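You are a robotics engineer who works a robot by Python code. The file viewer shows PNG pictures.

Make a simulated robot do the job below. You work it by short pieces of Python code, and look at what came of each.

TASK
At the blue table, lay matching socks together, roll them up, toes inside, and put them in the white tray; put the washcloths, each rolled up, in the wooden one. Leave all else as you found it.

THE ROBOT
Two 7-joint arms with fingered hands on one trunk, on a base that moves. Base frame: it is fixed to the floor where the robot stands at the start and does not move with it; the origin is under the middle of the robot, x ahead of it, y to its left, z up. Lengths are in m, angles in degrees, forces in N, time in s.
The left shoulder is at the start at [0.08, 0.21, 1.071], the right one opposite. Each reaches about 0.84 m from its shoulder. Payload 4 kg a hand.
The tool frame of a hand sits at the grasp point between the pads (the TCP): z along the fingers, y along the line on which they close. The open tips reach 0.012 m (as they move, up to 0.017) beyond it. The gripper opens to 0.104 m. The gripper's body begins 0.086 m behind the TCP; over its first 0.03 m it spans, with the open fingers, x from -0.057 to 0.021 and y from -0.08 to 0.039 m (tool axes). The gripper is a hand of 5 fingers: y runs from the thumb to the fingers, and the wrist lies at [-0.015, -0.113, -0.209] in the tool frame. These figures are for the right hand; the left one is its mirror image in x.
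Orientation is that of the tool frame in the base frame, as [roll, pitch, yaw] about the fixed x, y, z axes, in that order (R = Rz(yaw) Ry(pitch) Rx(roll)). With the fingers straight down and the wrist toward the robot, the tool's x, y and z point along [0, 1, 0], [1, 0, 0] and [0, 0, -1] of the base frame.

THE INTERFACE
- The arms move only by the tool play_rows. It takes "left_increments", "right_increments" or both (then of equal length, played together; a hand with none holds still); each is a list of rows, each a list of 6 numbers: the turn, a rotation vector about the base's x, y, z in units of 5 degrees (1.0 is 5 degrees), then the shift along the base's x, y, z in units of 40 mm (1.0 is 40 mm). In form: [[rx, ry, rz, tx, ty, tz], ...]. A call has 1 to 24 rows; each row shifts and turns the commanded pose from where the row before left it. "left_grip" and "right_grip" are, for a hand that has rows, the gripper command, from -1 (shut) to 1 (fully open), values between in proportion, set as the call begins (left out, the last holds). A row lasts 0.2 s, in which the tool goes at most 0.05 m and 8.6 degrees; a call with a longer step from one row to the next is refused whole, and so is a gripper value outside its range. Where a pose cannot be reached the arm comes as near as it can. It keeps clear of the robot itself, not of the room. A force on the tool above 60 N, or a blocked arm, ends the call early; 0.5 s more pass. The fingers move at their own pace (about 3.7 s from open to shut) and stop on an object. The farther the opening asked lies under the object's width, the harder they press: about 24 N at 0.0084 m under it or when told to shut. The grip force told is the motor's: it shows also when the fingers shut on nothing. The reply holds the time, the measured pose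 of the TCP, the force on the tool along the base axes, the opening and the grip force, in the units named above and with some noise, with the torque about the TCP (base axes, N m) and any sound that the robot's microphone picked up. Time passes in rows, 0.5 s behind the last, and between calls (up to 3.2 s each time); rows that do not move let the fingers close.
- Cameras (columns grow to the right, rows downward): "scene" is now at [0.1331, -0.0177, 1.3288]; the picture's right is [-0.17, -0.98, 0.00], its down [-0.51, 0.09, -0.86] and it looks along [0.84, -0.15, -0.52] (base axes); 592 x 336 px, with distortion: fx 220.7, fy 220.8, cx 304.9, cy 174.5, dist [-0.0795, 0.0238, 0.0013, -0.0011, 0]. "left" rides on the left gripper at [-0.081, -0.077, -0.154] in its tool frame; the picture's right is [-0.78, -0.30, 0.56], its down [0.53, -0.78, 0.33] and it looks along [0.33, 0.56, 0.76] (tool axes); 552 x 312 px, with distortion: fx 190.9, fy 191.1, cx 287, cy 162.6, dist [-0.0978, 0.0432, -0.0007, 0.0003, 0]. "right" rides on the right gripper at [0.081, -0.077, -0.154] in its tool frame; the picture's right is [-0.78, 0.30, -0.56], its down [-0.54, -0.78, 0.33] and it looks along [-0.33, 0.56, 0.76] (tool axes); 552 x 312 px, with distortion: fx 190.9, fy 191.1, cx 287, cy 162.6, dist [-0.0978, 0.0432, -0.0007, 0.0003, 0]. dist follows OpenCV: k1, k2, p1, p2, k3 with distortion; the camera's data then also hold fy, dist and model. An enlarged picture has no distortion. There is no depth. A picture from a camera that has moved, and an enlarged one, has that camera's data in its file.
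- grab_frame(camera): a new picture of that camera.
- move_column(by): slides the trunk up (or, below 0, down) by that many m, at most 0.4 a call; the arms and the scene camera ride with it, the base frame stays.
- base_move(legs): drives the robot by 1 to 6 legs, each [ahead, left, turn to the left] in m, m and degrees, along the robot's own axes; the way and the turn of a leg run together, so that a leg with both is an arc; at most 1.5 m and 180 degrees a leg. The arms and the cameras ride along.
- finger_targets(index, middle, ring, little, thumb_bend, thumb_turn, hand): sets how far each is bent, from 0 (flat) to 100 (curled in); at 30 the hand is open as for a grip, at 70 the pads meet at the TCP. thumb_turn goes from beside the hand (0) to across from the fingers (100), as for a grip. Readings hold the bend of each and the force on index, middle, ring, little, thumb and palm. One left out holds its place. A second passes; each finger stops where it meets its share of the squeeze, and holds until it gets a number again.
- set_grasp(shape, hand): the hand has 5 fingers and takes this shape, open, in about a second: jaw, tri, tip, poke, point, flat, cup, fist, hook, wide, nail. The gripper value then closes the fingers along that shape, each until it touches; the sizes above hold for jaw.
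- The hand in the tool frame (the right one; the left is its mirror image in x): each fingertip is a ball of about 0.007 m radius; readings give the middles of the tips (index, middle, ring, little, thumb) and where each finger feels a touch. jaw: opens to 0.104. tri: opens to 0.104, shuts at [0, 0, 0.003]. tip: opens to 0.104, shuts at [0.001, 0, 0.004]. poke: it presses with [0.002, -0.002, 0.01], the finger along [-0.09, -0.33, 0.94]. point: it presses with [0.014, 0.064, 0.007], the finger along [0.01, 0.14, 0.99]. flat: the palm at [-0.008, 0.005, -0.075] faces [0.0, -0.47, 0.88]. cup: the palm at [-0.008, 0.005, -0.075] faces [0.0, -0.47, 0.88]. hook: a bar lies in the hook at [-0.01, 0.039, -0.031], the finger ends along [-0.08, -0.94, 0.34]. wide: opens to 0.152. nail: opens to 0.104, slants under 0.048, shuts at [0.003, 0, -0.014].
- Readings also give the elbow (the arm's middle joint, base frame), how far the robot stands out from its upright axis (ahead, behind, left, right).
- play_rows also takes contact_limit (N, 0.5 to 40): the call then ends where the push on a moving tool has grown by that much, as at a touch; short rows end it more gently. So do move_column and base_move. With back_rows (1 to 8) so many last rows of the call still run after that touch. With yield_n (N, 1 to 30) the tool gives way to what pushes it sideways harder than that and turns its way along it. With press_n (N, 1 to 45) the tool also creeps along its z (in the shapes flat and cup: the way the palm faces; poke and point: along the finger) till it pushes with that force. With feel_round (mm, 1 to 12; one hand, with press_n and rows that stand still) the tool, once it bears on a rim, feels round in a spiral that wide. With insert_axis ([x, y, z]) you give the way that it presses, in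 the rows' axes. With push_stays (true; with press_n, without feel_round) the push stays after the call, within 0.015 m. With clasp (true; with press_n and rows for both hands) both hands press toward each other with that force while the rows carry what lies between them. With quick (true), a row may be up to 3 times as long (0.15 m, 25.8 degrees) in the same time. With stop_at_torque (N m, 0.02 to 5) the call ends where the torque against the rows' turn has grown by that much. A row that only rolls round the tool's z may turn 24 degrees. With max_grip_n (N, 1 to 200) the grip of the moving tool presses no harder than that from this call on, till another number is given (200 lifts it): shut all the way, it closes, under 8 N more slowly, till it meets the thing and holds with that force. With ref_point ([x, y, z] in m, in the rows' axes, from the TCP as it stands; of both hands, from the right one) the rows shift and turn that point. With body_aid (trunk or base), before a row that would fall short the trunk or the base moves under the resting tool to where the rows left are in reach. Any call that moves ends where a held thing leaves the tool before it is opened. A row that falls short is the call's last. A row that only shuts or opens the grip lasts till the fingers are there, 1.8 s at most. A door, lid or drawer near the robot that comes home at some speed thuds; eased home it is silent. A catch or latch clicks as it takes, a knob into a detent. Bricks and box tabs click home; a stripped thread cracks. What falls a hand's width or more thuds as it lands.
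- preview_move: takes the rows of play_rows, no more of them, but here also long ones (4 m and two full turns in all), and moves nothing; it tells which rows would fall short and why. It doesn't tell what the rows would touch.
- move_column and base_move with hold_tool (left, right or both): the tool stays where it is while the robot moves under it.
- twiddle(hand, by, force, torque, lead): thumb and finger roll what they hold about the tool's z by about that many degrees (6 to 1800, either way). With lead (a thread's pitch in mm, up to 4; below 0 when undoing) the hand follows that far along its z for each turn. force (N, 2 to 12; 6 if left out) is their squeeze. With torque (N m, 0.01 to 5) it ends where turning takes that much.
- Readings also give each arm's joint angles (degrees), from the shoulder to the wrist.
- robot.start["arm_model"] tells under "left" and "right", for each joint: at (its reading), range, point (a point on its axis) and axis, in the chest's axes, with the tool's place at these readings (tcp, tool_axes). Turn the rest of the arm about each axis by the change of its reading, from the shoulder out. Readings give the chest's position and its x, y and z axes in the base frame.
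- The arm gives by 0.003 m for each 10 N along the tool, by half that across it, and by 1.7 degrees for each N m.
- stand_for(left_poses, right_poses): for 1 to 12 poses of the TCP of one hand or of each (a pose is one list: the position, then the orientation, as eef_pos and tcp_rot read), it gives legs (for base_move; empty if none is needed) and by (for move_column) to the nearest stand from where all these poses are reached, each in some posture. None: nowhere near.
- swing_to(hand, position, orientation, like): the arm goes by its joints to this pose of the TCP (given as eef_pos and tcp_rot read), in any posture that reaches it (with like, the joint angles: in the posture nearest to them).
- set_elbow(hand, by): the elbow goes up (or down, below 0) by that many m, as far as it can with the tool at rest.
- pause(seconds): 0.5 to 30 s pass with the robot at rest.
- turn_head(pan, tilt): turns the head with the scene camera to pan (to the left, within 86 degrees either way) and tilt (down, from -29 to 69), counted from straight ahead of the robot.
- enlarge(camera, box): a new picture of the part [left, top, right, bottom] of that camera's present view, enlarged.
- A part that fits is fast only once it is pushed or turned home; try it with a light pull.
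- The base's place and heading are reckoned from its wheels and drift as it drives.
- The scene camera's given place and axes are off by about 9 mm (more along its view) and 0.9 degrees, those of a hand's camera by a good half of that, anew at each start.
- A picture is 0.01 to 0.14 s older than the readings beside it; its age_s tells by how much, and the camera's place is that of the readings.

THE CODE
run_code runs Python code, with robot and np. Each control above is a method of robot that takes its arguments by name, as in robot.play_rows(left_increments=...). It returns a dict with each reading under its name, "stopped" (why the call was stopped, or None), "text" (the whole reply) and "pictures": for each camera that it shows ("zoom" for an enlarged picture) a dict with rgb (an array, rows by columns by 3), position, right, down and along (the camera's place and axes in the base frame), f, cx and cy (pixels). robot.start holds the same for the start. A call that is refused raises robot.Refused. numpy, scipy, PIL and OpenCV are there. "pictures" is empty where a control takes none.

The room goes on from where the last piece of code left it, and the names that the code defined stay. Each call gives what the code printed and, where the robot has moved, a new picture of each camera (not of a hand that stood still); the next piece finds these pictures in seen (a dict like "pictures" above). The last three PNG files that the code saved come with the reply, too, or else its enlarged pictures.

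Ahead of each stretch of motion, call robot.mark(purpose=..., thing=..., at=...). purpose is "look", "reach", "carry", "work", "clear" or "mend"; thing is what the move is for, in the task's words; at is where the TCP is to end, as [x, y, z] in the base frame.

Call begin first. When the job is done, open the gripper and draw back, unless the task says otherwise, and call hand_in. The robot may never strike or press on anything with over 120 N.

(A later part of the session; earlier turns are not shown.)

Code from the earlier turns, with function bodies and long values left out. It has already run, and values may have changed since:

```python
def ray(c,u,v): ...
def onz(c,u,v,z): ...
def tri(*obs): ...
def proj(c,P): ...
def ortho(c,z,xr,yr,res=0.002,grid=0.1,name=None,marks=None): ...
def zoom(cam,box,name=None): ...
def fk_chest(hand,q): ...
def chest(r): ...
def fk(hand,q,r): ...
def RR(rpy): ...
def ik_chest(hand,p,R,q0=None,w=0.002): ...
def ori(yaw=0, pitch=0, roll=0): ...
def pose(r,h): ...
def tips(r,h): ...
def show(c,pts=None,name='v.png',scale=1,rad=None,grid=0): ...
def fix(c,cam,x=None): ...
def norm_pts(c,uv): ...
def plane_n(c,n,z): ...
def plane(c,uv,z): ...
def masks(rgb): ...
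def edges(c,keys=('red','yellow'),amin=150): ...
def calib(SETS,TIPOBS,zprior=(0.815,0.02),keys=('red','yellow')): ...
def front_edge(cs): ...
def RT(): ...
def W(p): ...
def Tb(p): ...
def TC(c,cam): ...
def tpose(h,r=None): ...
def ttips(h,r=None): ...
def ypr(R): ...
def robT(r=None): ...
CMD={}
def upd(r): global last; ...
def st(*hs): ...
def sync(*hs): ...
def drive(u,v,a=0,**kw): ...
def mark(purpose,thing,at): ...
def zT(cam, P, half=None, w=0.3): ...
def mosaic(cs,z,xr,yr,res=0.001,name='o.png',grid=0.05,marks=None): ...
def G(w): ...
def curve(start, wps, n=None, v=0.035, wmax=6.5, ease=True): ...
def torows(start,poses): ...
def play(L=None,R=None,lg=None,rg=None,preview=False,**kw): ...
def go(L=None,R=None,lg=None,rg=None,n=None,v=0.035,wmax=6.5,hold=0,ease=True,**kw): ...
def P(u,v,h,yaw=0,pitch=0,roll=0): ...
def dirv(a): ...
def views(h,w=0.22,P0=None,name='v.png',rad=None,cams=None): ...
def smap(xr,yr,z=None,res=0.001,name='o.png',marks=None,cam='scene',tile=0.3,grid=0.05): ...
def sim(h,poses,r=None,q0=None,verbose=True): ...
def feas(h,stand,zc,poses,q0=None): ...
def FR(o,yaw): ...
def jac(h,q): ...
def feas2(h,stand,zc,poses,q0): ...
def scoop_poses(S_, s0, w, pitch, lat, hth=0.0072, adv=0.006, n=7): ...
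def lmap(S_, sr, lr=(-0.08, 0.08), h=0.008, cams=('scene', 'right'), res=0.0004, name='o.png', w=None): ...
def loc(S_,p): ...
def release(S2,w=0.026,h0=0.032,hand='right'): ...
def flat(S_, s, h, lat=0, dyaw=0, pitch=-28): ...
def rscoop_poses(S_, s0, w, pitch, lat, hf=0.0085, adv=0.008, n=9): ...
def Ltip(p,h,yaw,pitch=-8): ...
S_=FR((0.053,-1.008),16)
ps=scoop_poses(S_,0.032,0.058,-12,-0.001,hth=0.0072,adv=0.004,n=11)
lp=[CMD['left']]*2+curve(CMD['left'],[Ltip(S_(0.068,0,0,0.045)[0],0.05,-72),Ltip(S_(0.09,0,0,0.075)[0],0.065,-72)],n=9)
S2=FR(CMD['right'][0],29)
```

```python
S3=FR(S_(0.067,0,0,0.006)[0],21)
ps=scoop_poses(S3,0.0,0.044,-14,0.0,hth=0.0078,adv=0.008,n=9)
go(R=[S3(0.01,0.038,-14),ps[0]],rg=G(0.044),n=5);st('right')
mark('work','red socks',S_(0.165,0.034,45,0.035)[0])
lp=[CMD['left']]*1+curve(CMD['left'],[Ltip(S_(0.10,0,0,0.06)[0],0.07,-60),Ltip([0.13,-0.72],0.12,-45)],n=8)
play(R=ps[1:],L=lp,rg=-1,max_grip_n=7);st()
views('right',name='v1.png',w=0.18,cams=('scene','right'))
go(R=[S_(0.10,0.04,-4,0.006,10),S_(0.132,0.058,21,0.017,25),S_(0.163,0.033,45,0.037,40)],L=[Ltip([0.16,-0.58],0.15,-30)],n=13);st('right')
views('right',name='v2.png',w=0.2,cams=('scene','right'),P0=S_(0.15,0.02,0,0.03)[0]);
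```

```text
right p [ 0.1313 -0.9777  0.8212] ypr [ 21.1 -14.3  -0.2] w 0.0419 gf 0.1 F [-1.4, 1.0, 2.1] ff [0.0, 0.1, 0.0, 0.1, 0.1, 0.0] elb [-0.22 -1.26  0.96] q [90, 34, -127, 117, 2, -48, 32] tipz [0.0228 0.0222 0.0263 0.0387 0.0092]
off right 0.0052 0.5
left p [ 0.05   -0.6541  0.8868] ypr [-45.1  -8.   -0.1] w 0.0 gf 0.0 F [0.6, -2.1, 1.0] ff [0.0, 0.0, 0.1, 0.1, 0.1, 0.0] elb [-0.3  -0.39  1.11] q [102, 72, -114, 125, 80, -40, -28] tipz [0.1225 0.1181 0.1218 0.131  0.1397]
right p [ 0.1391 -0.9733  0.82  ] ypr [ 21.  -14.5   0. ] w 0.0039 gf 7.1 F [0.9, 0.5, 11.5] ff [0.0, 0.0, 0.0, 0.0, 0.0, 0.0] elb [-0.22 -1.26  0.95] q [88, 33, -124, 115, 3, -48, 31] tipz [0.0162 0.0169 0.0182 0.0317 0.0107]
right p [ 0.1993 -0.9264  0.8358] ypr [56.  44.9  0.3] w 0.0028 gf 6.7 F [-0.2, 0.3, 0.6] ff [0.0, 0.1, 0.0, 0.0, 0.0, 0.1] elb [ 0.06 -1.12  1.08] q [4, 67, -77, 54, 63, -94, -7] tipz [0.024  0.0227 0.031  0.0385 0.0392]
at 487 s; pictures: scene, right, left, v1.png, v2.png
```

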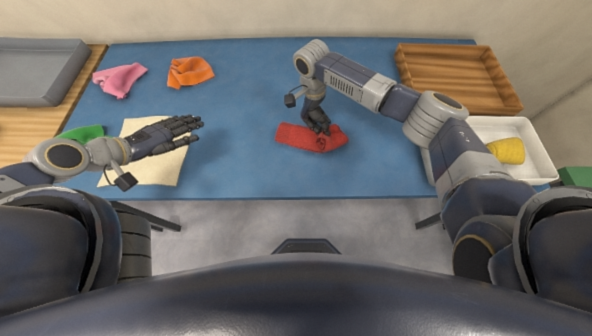

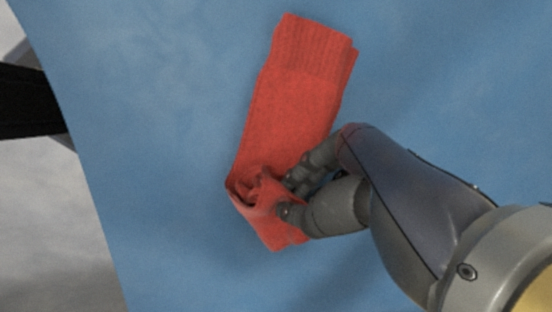

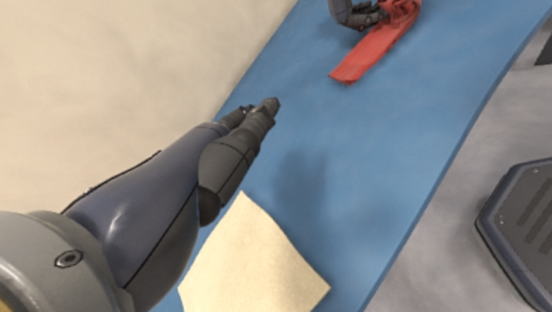

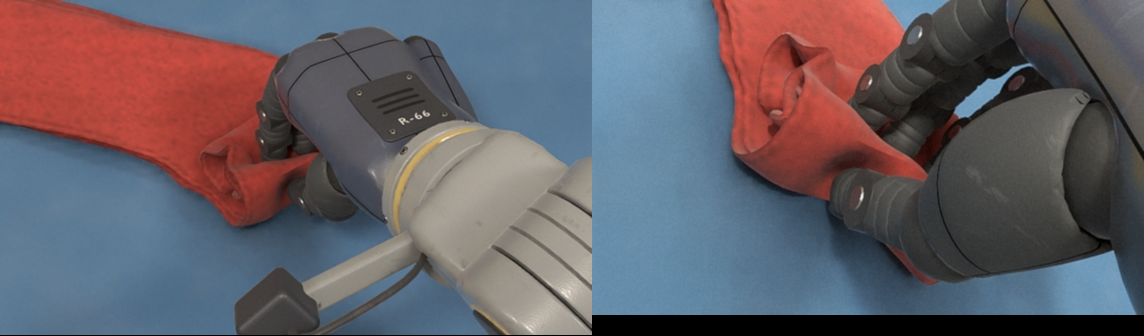

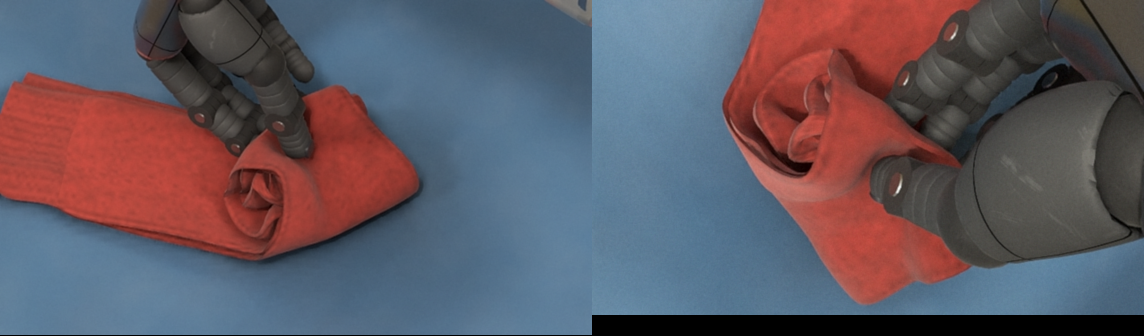

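```python
S2=FR(CMD['right'][0],56)
mark('clear','red socks',S2(0.03,0.06)[0])
release(S2,0.028,0.033)
mark('reach','roll of red socks',S2(-0.05,0.07)[0])
go(R=[S2(0.012,0.081,12),S2(-0.028,0.083,-6,0,-6),S2(-0.046,0.074,-15,0,-14)],rg=G(0.048),n=8);st('right')
lmap(S2,(-0.11,0.19),lr=(-0.1,0.12),h=0.012,res=0.0005)
views('right',name='v2.png',w=0.2,cams=('scene','left'),P0=S2(-0.02,0.02,0,0.0)[0]);
```

```text
right p [ 0.174  -0.9651  0.8765] ypr [ 41.8 -15.   -0. ] w 0.0469 gf 0.0 F [-1.0, 0.1, 2.1] ff [0.0, 0.1, 0.0, 0.0, 0.0, 0.0] elb [-0.18 -1.23  0.94] q [72, 28, -88, 111, 43, -58, -15] tipz [0.0785 0.0784 0.0818 0.0948 0.0632]
at 491 s; pictures: scene, right, o.png, v2.png
```

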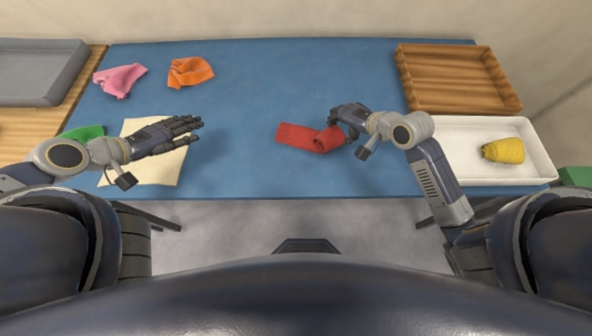

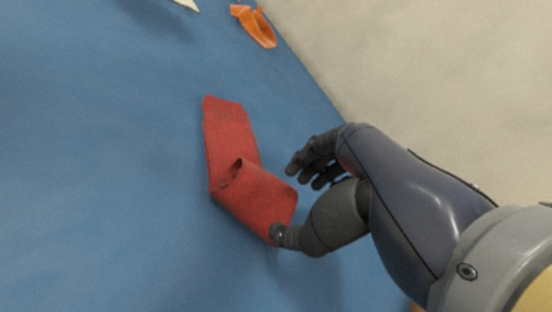

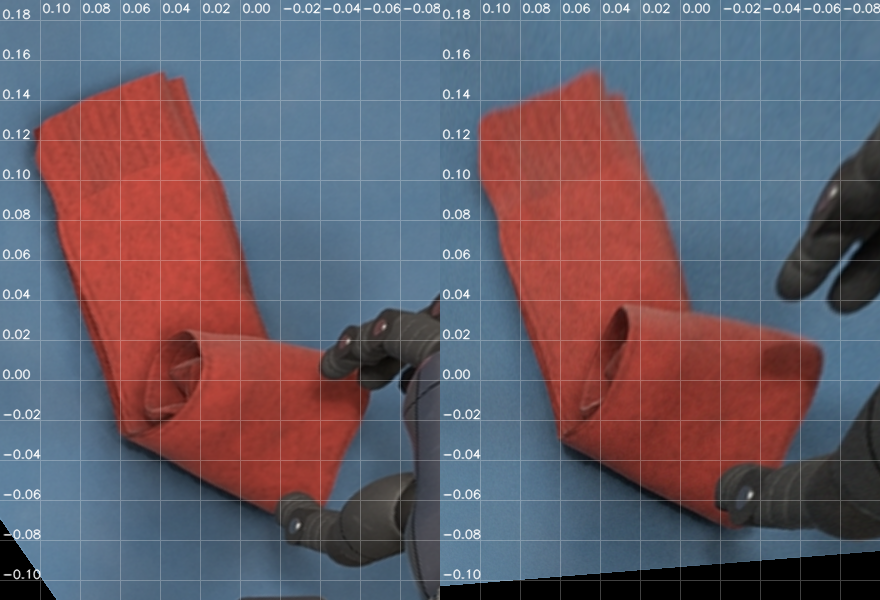

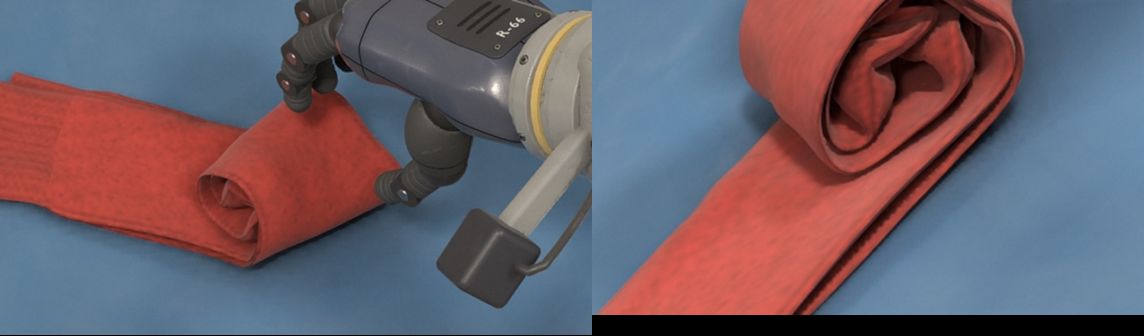

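```python
S3=FR(S2(-0.053,0,0,0.008)[0],38)
ps=scoop_poses(S3,0.0,0.052,-12,0.0,hth=0.0085,adv=0.01,n=11)
go(R=[S3(0.012,0.058,-13),S3(0.017,0.038,-12),ps[0]],rg=G(0.052),n=7);st('right')
mark('work','red socks',S2(0.058,0.036,45,0.03)[0])
play(R=[(p+[0,0,0.0004*i],R) for i,(p,R) in enumerate(ps[1:])],rg=-1,max_grip_n=6);st('right')
views('right',name='v1.png',w=0.18)
go(R=[S2(-0.012,0.044,-3,0.003,-13),S2(0.022,0.063,21,0.014,0),S2(0.06,0.036,45,0.033,14)],n=13);st('right')
views('right',name='v2.png',w=0.2,P0=S2(0.04,0.02,0,0.025)[0]);
S2=FR(CMD['right'][0],70)
mark('clear','red socks',S2(0.03,0.06)[0])
release(S2,0.034,0.036)
mark('reach','roll of red socks',S2(-0.05,0.07)[0])
go(R=[S2(0.012,0.086,12),S2(-0.028,0.088,-6,0,-3),S2(-0.046,0.078,-14,0,-8)],rg=G(0.056),n=8);st('right')
lmap(S2,(-0.1,0.14),lr=(-0.1,0.1),h=0.012,res=0.0005)
```

```text
right p [ 0.1796 -0.9534  0.8215] ypr [ 38.  -12.3  -0.1] w 0.0515 gf 0.0 F [-1.3, 0.5, 4.3] ff [0.1, 0.0, 0.0, 0.0, 0.1, 0.0] elb [-0.19 -1.2   0.92] q [72, 22, -93, 104, 33, -53, -13] tipz [0.023  0.0229 0.0256 0.0389 0.0096]
right p [ 0.1877 -0.9477  0.8222] ypr [ 38.  -12.5  -0.1] w 0.0088 gf 6.2 F [-0.4, 1.1, 7.7] ff [0.0, 0.0, 0.0, 0.0, 0.0, 0.1] elb [-0.18 -1.2   0.92] q [67, 23, -90, 102, 33, -53, -12] tipz [0.0186 0.0198 0.0221 0.035  0.0148]
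right p [ 0.2055 -0.859   0.8372] ypr [69.8 45.  -0.3] w 0.0083 gf 6.4 F [-0.8, -0.4, 0.8] ff [0.1, 0.1, 0.0, 0.0, 0.1, 0.1] elb [ 0.07 -1.05  1.08] q [-11, 68, -72, 42, 59, -93, -18] tipz [0.0229 0.023  0.0295 0.0374 0.0414]
right p [ 0.1901 -0.9031  0.8787] ypr [ 61.9 -14.2   0.1] w 0.0554 gf 0.2 F [1.0, 1.3, -0.2] ff [0.0, 0.1, 0.0, 0.1, 0.0, 0.0] elb [-0.11 -1.21  0.94] q [45, 33, -68, 98, 59, -64, -32] tipz [0.0819 0.0816 0.085  0.0972 0.0647]
at 506 s; pictures: scene, right, v1.png, v2.png, o.png
```

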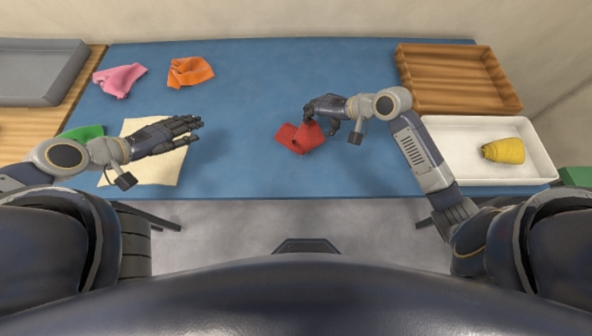

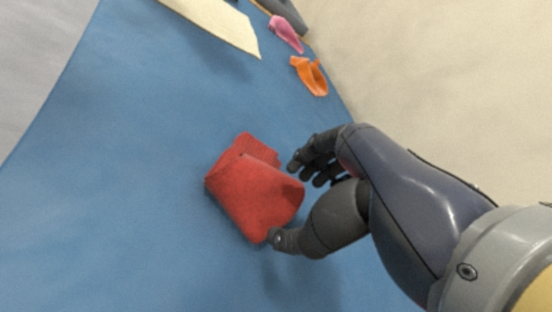

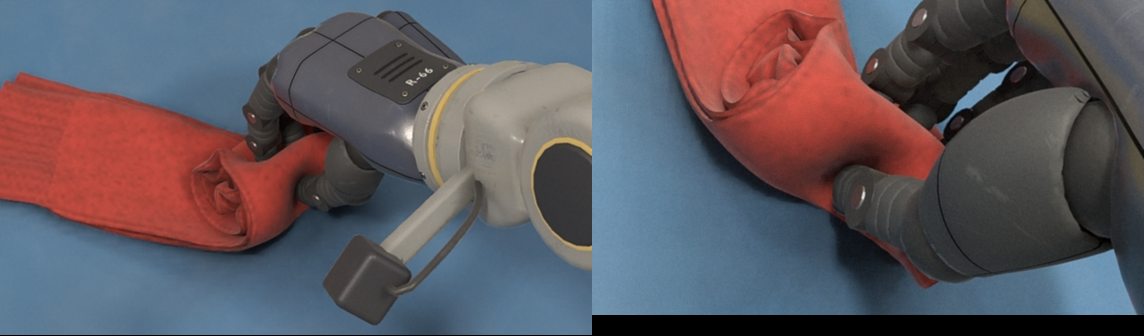

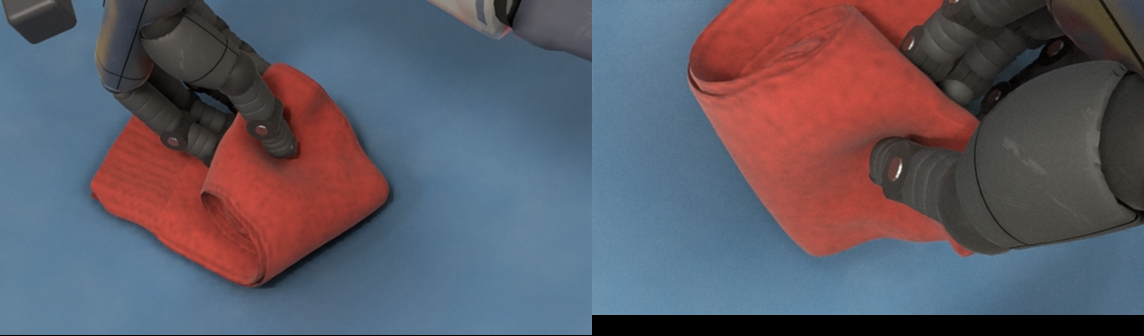

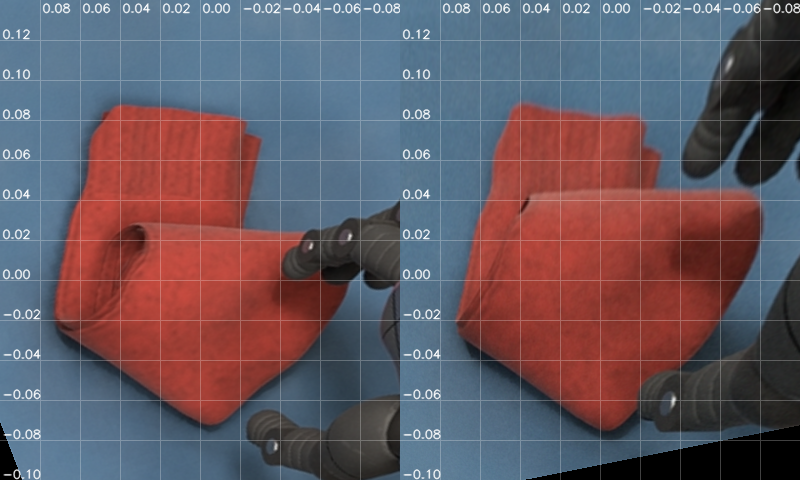

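```python
S3=FR(S2(-0.063,0,0,0.014)[0],56)
ps=scoop_poses(S3,0.0,0.062,-12,0.0,hth=0.0085,adv=0.012,n=12)
go(R=[S3(0.016,0.06,-13),S3(0.022,0.04,-12),ps[0]],rg=G(0.062),n=7);st('right')
mark('work','red socks',S2(0.066,0.038,45,0.018)[0])
play(R=[(p+[0,0,0.0005*i],R) for i,(p,R) in enumerate(ps[1:])],rg=-1,max_grip_n=6);st('right')
views('right',name='v1.png',w=0.18)
go(R=[S2(-0.012,0.046,-3,0.008,-11),S2(0.026,0.065,21,0.014,-4),S2(0.068,0.038,45,0.02,2)],n=13);st('right')
views('right',name='v2.png',w=0.2,P0=S2(0.05,0.02,0,0.015)[0]);
S2=FR(CMD['right'][0],72)
mark('clear','red socks',S2(0.03,0.07)[0])
release(S2,0.038,0.038)
mark('reach','roll of red socks',S2(-0.02,0.085)[0])
go(R=[S2(0.012,0.09,12),S2(-0.012,0.094,-2,0.0),S2(-0.02,0.09,-6,0.0)],rg=G(0.088),n=8);st('right')
lmap(S2,(-0.1,0.1),lr=(-0.1,0.1),h=0.015,res=0.0005)
views('right',name='v1.png',w=0.2,cams=('scene','left'),P0=S2(-0.02,0.02,0,0.0)[0]);
```

```text
right p [ 0.1855 -0.8925  0.8222] ypr [ 55.8 -12.3   0. ] w 0.0617 gf 0.2 F [-0.6, 1.6, 4.4] ff [0.1, 0.0, 0.0, 0.0, 0.0, 0.0] elb [-0.14 -1.19  0.93] q [47, 26, -74, 95, 47, -57, -29] tipz [0.0248 0.0239 0.028  0.0409 0.0082]
right p [ 0.1921 -0.8823  0.8238] ypr [ 55.9 -12.7  -0.1] w 0.0127 gf 6.1 F [-0.8, 2.6, 8.0] ff [0.1, 0.1, 0.0, 0.1, 0.0, 0.1] elb [-0.12 -1.19  0.93] q [43, 27, -72, 93, 47, -55, -28] tipz [0.0225 0.0206 0.0238 0.0357 0.0164]
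right p [ 0.2098 -0.7887  0.8394] ypr [72.  45.  -0.1] w 0.0111 gf 6.0 F [-0.4, -0.5, 1.7] ff [0.0, 0.0, 0.0, 0.0, 0.0, 0.0] elb [ 0.05 -0.96  1.11] q [-29, 74, -66, 17, 59, -88, -26] tipz [0.0223 0.025  0.0294 0.0383 0.0435]
right p [ 0.2033 -0.8073  0.8913] ypr [71.9 -5.9 -0.1] w 0.0897 gf 0.0 F [-1.1, 0.5, 1.5] ff [0.0, 0.0, 0.0, 0.0, 0.0, 0.0] elb [-0.   -1.16  0.99] q [17, 48, -61, 83, 60, -66, -24] tipz [0.0904 0.0913 0.094  0.1108 0.0816]
at 523 s; pictures: scene, right, v2.png, o.png, v1.png
```

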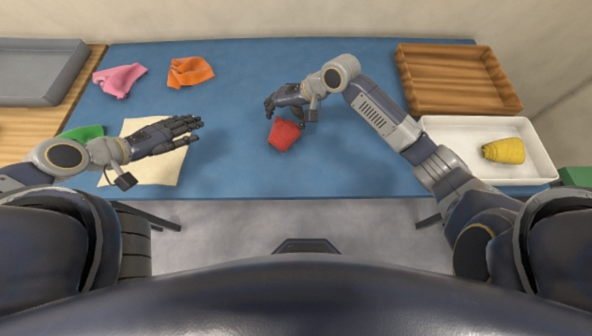

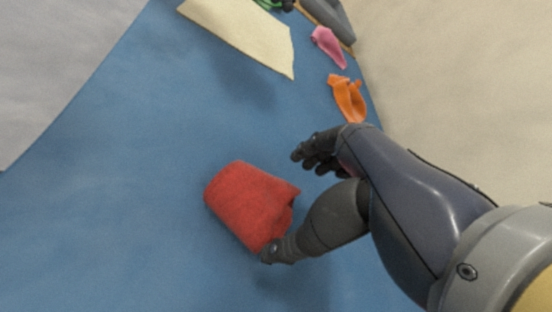

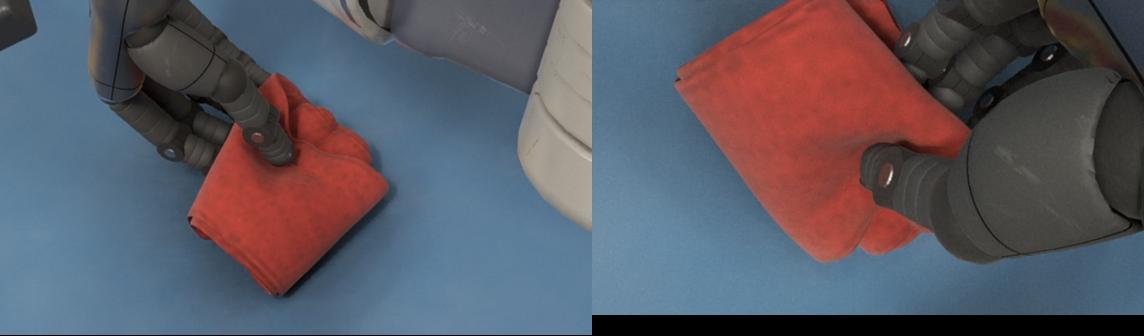

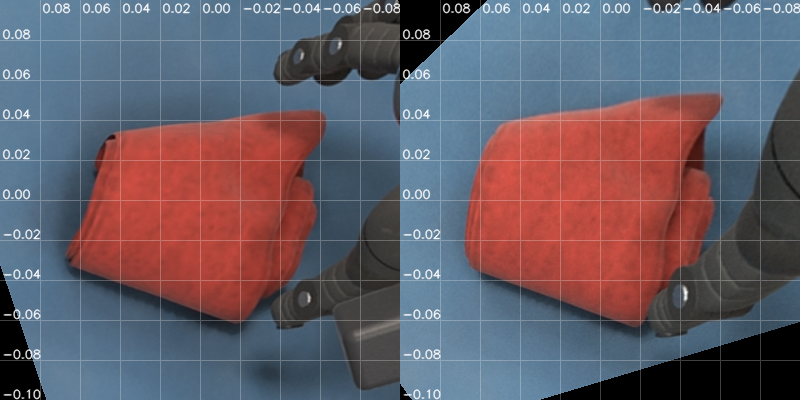

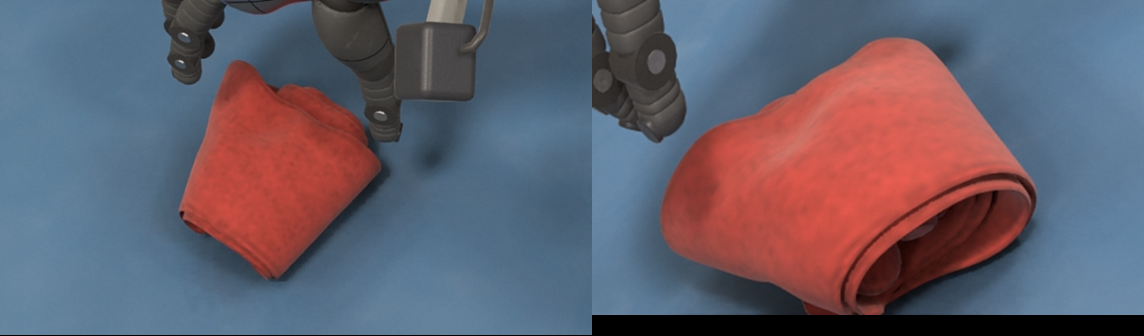

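```python
S3=FR(S2(-0.006,0,0,0.014)[0],67)
mark('reach','roll of red socks',S3(0,0.021)[0])
go(R=[S3(0,0.05,-8),S3(0,0.0215,-8)],rg=G(0.096),n=7);st('right')
play(R=[S3(0,0.0215,-8)]*13,rg=G(0.018),max_grip_n=6);st('right')
views('right',name='v2.png',w=0.2,cams=('scene','left'))
mark('carry','roll of red socks',P(0.19,-1.2,0.16)[0])
go(R=[S3(-0.005,0.045,-6),S3(-0.03,0.085,-4)],n=6);st('right')
views('right',name='v3.png',w=0.22,cams=('right','left'));
```

```text
right p [ 0.1945 -0.7905  0.8224] ypr [67.  -8.   0.1] w 0.0948 gf 0.1 F [-0.3, 1.1, 1.2] ff [0.1, 0.0, 0.1, 0.1, 0.0, 0.0] elb [-0.04 -1.15  0.96] q [17, 38, -64, 80, 51, -55, -24] tipz [0.0244 0.0245 0.0286 0.0452 0.0101]
right p [ 0.195  -0.7896  0.8222] ypr [67.  -8.   0.1] w 0.0168 gf 0.2 F [-1.1, 0.3, 1.6] ff [0.1, 0.0, 0.0, 0.1, 0.0, 0.1] elb [-0.04 -1.15  0.96] q [17, 38, -64, 80, 51, -55, -24] tipz [0.0182 0.0181 0.022  0.0335 0.0146]
right p [ 0.1836 -0.8175  0.8855] ypr [66.9 -4.1  0. ] w 0.0168 gf 0.5 F [-0.9, 0.5, 0.4] ff [0.0, 0.0, 0.0, 0.0, 0.1, 0.1] elb [-0.02 -1.17  0.98] q [20, 44, -63, 90, 52, -69, -16] tipz [0.08   0.0804 0.0846 0.0963 0.0792]
at 532 s; pictures: scene, right, v2.png, v3.png
```

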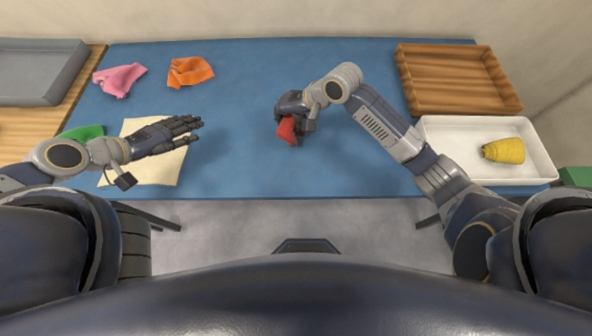

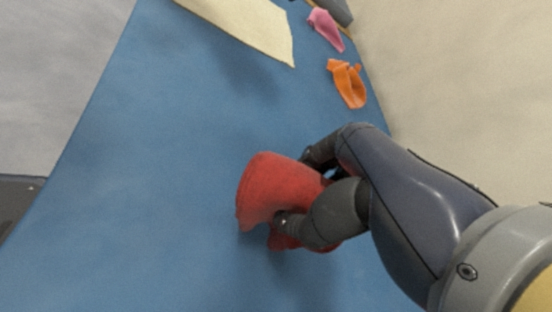

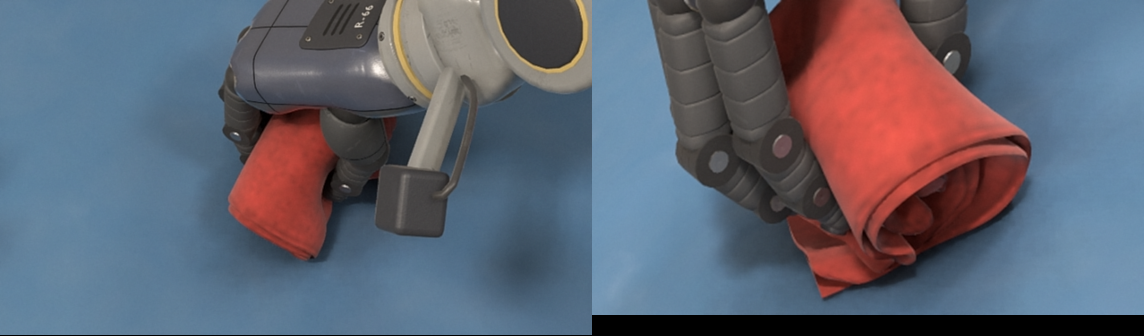

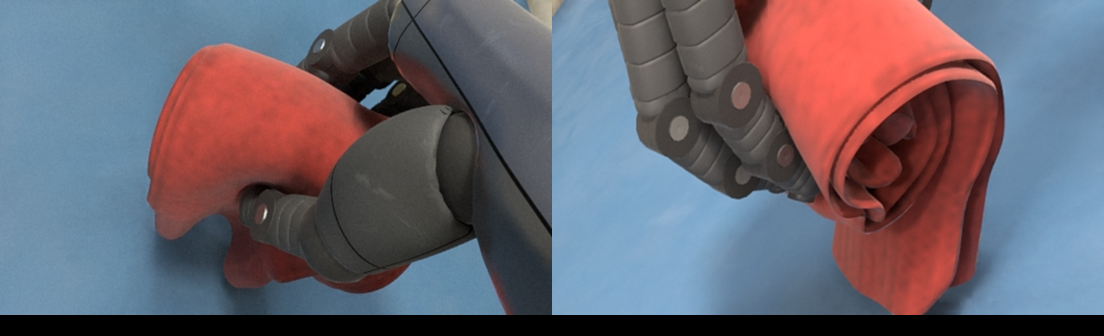

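```python
import inspect
st('right'); st('left')
c=robot.grab_frame(camera='scene')
from PIL import Image
Image.fromarray(c['pictures']['scene']['rgb']).resize((1184,672)).save('s.png')
```

```text
right p [ 0.1836 -0.8175  0.8855] ypr [66.9 -4.1  0. ] w 0.0168 gf 0.5 F [-0.9, 0.5, 0.4] ff [0.0, 0.0, 0.0, 0.0, 0.1, 0.1] elb [-0.02 -1.17  0.98] q [20, 44, -63, 90, 52, -69, -16] tipz [0.08   0.0804 0.0846 0.0963 0.0792]
left p [ 0.0666 -0.537   0.9172] ypr [-30.1  -8.1  -0.1] w 0.0 gf 0.0 F [0.2, -0.7, -0.2] ff [0.0, 0.0, 0.0, 0.1, 0.0, 0.0] elb [-0.32 -0.39  1.22] q [107, 92, -114, 117, 112, -28, -42] tipz [0.153  0.1487 0.1523 0.1615 0.1702]
at 532 s; pictures: s.png
```

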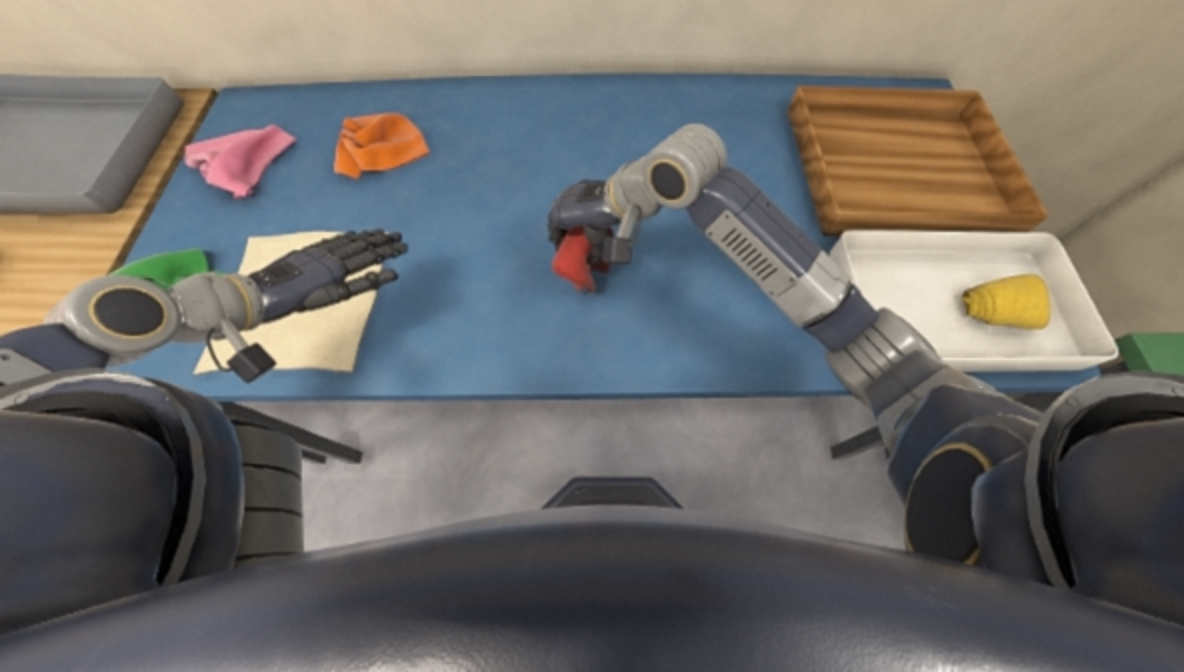

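```python
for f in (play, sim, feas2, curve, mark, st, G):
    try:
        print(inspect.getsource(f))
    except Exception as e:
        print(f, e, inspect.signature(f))
views('right',0.25)
v=-1.35
wps=[P(0.19,-0.88,0.15,50,-6),P(0.21,-1.1,0.18,20,-12),P(0.212,v+0.02,0.16,4,-16),P(0.212,v,0.112,2,-16),P(0.208,v,0.088,2,-18),P(0.168,v,0.058,2,-4),P(0.152,v,0.04,2,8),P(0.15,v,0.031,2,16)]
ps=curve(CMD['right'],wps,None,0.035,6.5,True)
print(len(ps))
r=sim('right',ps)
print(r)
```

```text
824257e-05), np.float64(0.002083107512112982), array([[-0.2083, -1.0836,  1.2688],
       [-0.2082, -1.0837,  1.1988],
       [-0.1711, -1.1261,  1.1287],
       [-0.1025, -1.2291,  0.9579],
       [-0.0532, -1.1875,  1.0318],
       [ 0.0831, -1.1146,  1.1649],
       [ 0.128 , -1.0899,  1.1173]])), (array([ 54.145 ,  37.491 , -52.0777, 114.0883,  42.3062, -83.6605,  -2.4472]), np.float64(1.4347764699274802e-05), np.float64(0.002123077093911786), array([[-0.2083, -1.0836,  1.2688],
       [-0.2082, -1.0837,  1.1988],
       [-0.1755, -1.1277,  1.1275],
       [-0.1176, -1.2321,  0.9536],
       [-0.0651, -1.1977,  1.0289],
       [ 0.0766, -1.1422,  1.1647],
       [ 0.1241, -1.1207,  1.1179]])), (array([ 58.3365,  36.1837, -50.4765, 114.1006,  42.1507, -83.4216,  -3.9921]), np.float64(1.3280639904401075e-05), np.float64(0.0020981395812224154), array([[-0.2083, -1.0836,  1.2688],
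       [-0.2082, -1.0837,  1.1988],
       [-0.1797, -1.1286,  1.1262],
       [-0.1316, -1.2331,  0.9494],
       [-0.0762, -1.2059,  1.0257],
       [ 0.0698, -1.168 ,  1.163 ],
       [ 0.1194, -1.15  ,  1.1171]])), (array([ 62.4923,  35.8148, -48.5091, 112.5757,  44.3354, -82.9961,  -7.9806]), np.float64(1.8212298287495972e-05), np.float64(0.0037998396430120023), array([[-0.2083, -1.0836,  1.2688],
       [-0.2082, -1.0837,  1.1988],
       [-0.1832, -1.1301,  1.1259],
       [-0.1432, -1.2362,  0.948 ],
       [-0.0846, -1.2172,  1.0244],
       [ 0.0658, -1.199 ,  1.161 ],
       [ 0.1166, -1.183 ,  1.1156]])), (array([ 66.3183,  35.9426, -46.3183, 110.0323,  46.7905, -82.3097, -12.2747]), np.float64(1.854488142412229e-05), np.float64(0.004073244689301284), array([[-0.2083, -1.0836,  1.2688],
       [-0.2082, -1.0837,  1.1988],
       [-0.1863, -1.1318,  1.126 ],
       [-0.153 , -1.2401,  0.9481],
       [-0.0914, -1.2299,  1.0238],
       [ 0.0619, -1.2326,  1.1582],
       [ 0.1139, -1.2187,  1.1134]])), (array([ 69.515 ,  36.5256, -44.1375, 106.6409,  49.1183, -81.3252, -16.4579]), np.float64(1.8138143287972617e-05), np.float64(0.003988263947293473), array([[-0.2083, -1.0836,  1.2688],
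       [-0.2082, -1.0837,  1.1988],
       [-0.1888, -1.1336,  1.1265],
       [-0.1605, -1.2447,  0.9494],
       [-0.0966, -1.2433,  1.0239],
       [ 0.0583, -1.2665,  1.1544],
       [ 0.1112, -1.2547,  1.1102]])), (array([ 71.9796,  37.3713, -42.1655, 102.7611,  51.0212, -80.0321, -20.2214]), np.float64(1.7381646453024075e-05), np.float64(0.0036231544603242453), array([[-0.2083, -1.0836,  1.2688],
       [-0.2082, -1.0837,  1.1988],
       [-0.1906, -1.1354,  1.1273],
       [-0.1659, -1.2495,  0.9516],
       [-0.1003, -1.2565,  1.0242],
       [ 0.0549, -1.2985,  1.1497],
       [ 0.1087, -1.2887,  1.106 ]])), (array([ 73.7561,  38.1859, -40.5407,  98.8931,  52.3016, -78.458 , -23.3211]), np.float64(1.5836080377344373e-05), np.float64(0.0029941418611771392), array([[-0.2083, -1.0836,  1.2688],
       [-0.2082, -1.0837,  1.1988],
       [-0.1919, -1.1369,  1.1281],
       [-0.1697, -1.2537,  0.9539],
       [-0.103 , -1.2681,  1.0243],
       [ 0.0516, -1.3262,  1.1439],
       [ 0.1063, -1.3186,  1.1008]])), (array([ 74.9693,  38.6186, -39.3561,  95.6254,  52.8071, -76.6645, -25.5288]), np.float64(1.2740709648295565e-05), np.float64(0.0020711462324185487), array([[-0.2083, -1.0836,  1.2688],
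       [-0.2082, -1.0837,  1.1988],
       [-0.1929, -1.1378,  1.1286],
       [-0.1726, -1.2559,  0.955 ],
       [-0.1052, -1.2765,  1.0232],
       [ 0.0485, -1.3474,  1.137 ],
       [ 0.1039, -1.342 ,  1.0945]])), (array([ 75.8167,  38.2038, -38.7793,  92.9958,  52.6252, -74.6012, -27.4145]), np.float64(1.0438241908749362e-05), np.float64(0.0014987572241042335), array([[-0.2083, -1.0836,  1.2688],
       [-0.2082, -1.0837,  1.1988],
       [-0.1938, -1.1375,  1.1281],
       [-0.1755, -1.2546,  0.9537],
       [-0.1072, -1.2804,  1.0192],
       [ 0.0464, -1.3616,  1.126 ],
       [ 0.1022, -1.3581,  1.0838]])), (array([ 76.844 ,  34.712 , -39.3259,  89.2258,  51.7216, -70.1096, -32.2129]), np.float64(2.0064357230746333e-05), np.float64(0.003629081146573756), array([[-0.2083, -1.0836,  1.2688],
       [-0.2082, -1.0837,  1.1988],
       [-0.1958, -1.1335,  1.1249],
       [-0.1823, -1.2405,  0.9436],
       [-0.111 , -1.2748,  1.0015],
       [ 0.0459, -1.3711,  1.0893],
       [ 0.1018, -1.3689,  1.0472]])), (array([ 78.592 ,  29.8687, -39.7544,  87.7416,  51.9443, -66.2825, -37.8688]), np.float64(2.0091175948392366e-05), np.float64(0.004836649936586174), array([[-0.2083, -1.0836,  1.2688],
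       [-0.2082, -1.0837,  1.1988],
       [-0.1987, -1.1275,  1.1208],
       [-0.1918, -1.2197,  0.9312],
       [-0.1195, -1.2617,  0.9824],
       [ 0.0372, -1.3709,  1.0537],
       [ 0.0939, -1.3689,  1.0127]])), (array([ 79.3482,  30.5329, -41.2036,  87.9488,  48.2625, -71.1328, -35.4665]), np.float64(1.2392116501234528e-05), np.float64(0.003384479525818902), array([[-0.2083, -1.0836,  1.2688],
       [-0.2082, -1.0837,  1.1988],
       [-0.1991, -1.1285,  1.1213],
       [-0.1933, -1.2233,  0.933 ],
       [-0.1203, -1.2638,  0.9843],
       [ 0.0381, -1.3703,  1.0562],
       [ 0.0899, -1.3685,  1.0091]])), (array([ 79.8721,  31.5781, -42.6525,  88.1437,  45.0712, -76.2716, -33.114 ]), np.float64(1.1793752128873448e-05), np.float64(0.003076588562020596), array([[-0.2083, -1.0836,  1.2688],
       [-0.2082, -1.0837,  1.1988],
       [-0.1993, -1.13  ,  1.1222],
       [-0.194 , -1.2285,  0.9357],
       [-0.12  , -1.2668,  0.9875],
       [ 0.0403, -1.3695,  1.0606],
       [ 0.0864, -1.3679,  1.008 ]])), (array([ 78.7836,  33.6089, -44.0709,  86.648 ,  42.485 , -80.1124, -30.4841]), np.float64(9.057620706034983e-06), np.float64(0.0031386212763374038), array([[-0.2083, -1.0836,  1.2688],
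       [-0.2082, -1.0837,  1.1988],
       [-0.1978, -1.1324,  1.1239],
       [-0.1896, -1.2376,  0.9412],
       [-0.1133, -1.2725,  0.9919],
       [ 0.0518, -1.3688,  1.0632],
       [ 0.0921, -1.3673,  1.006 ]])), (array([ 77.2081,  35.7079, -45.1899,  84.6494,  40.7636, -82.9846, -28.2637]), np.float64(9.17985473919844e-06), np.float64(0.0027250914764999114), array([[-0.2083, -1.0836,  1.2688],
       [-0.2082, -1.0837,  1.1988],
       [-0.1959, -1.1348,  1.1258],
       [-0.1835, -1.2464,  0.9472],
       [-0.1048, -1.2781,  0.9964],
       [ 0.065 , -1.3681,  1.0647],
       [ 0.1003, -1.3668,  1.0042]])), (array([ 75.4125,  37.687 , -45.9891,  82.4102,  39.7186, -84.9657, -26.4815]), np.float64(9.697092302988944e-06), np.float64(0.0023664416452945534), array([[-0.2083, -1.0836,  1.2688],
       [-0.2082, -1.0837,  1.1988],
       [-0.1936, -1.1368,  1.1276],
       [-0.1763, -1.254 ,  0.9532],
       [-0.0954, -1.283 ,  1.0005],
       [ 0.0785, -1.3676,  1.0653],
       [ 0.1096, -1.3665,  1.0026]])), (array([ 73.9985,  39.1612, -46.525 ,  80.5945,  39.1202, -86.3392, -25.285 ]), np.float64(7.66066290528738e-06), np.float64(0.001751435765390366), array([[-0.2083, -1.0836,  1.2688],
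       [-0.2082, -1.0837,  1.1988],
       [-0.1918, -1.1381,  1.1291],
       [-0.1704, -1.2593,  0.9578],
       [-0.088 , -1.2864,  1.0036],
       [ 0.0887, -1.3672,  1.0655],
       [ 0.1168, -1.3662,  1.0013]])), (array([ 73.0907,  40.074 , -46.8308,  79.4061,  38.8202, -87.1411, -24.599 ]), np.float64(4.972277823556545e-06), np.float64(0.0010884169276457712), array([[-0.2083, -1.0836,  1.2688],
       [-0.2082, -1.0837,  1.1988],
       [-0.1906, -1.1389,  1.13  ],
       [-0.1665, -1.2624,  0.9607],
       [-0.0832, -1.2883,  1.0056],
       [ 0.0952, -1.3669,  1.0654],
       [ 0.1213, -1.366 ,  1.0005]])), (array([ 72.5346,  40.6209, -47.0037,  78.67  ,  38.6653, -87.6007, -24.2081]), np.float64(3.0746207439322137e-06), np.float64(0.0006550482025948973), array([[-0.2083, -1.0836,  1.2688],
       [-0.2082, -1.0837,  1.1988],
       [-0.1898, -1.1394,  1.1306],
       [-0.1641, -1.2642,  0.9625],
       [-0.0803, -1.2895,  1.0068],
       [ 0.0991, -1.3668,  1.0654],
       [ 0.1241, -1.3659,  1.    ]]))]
at 532 s; pictures: v.png
```

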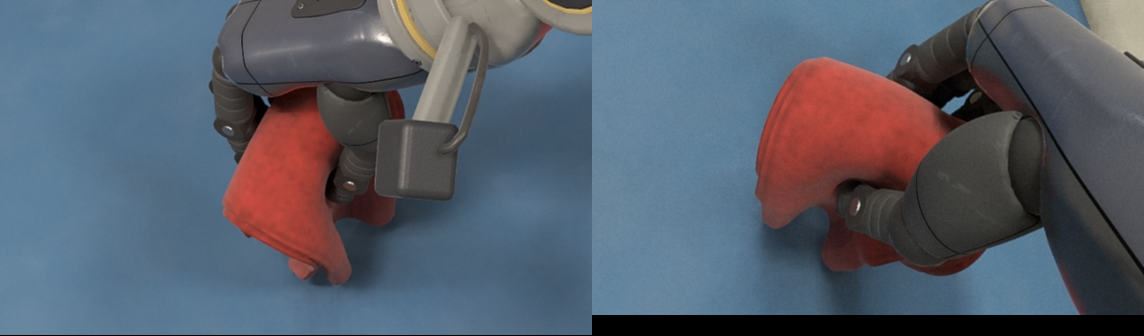

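```python
v=-1.35
mark('carry','red sock roll',P(0.15,v,0.031)[0])
go(R=[P(0.19,-0.88,0.15,50,-6),P(0.205,-1.1,0.185,20,-12),P(0.212,v+0.03,0.165,4,-16),P(0.212,v,0.112,2,-16)],v=0.04)
st('right')
views('right',0.3)
```

```text
right p [ 0.2126 -1.3495  0.9133] ypr [  2.2 -15.9  -0.3] w 0.0146 gf 0.7 F [-0.7, 0.7, 0.4] ff [0.1, 0.0, 0.0, 0.0, 0.0, 0.0] elb [-0.18 -1.24  0.94] q [77, 34, -40, 90, 51, -69, -33] tipz [0.1107 0.1113 0.1127 0.1258 0.1022]
at 537 s; pictures: scene, right, v.png
```

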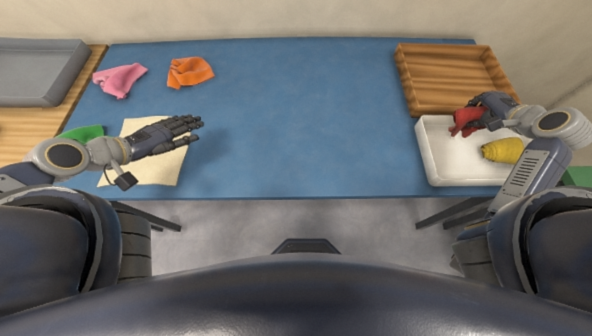

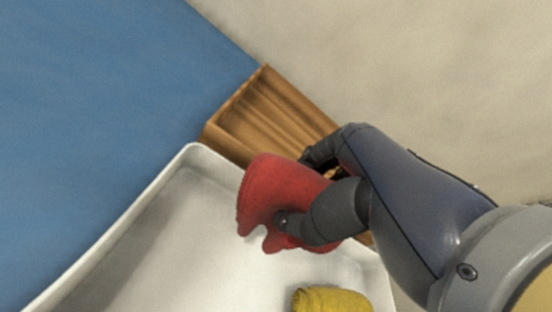

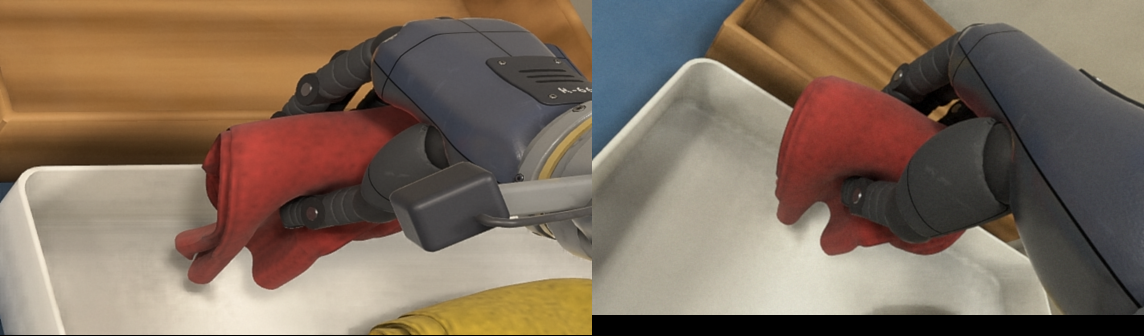

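```python
cs=views('right',0.3)
for a,b in (((200,283),(786-592,223)),((268,288),(833-592,254)),((230,127),(820-592,77))):
    print(tri((cs[0],*a),(cs[1],*b)))
```

```text
(array([ 0.1974, -1.3467,  0.8326]), [0.0014, 0.0014])
(array([ 0.1941, -1.3866,  0.8325]), [0.0021, 0.0021])
(array([ 0.2204, -1.3005,  0.9361]), [0.0034, 0.0034])
at 537 s; pictures: v.png
```

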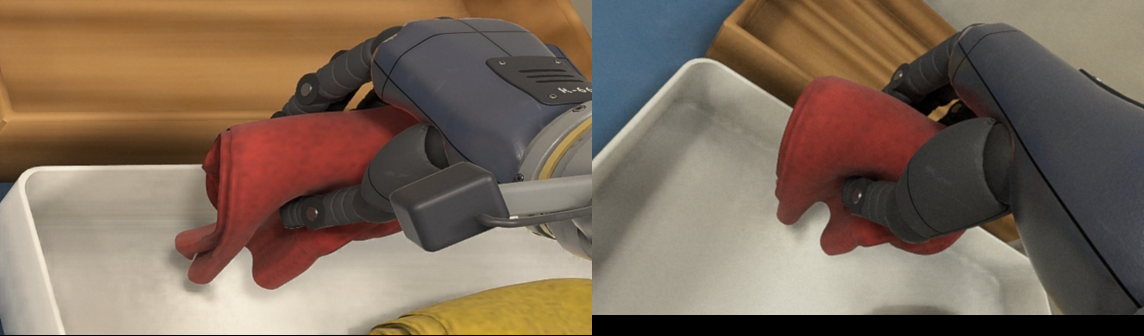

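```python
go(R=[P(0.208,v,0.086,2,-18),P(0.168,v,0.058,2,-4),P(0.15,v,0.04,2,8),P(0.146,v,0.031,2,16)],v=0.018,wmax=5)
st('right')
views('right',0.25)
```

```text
right p [ 0.146  -1.3497  0.8327] ypr [ 2.  15.9 -0.1] w 0.014 gf 0.4 F [-0.8, -0.3, -0.2] ff [0.1, 0.0, 0.1, 0.0, 0.0, 0.0] elb [-0.17 -1.26  0.96] q [74, 40, -48, 80, 39, -88, -24] tipz [0.0226 0.0228 0.0277 0.0399 0.0323]
at 542 s; pictures: scene, right, v.png
```

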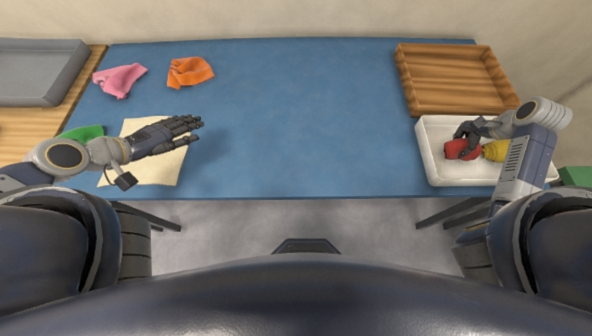

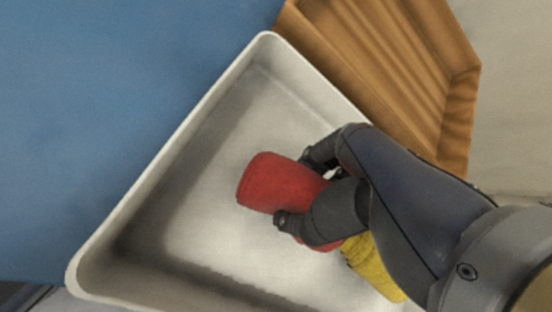

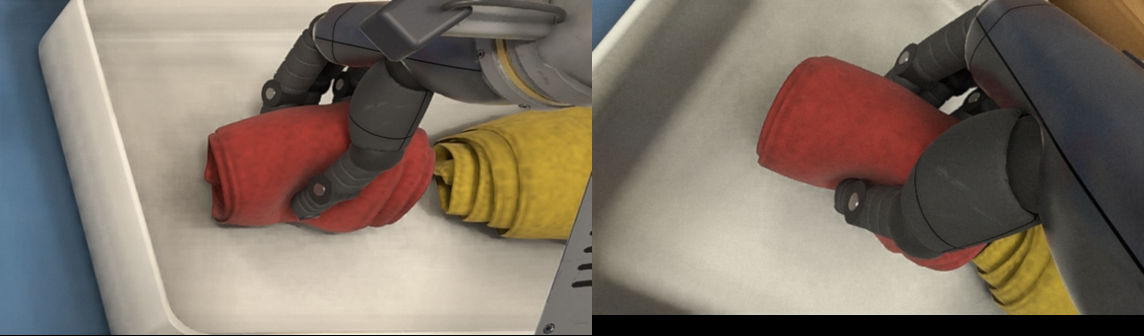

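```python
mark('clear','red sock roll',P(0.15,-1.3,0.15)[0])
play(R=[P(0.146,v,0.031,2,15),P(0.146,v,0.030,2,13),P(0.146,v,0.029,2,11),P(0.146,v,0.028,2,9),P(0.146,v,0.028,2,7),P(0.146,v,0.028,2,5),P(0.146,v,0.028,2,4),P(0.146,v,0.029,2,4),P(0.146,v,0.031,2,4),P(0.146,v,0.035,2,4),
  P(0.146,v,0.045,2,3),P(0.146,v,0.062,2,2),P(0.146,v,0.085,2,0),P(0.146,v+0.005,0.11,2,-2),P(0.146,v+0.02,0.135,2,-4),P(0.146,v+0.045,0.15,2,-5)],rg=G(0.072))
st('right')
views('right',0.25,P0=P(0.15,-1.37,0.02)[0])
```

```text
right p [ 0.1463 -1.305   0.9509] ypr [ 1.9 -5.1 -0.3] w 0.0729 gf 0.0 F [-1.6, 0.6, 0.9] ff [0.0, 0.0, 0.1, 0.1, 0.0, 0.0] elb [-0.19 -1.25  0.95] q [81, 35, -43, 106, 47, -90, -19] tipz [0.1484 0.1489 0.1525 0.1661 0.1418]
at 547 s; pictures: scene, right, v.png
```

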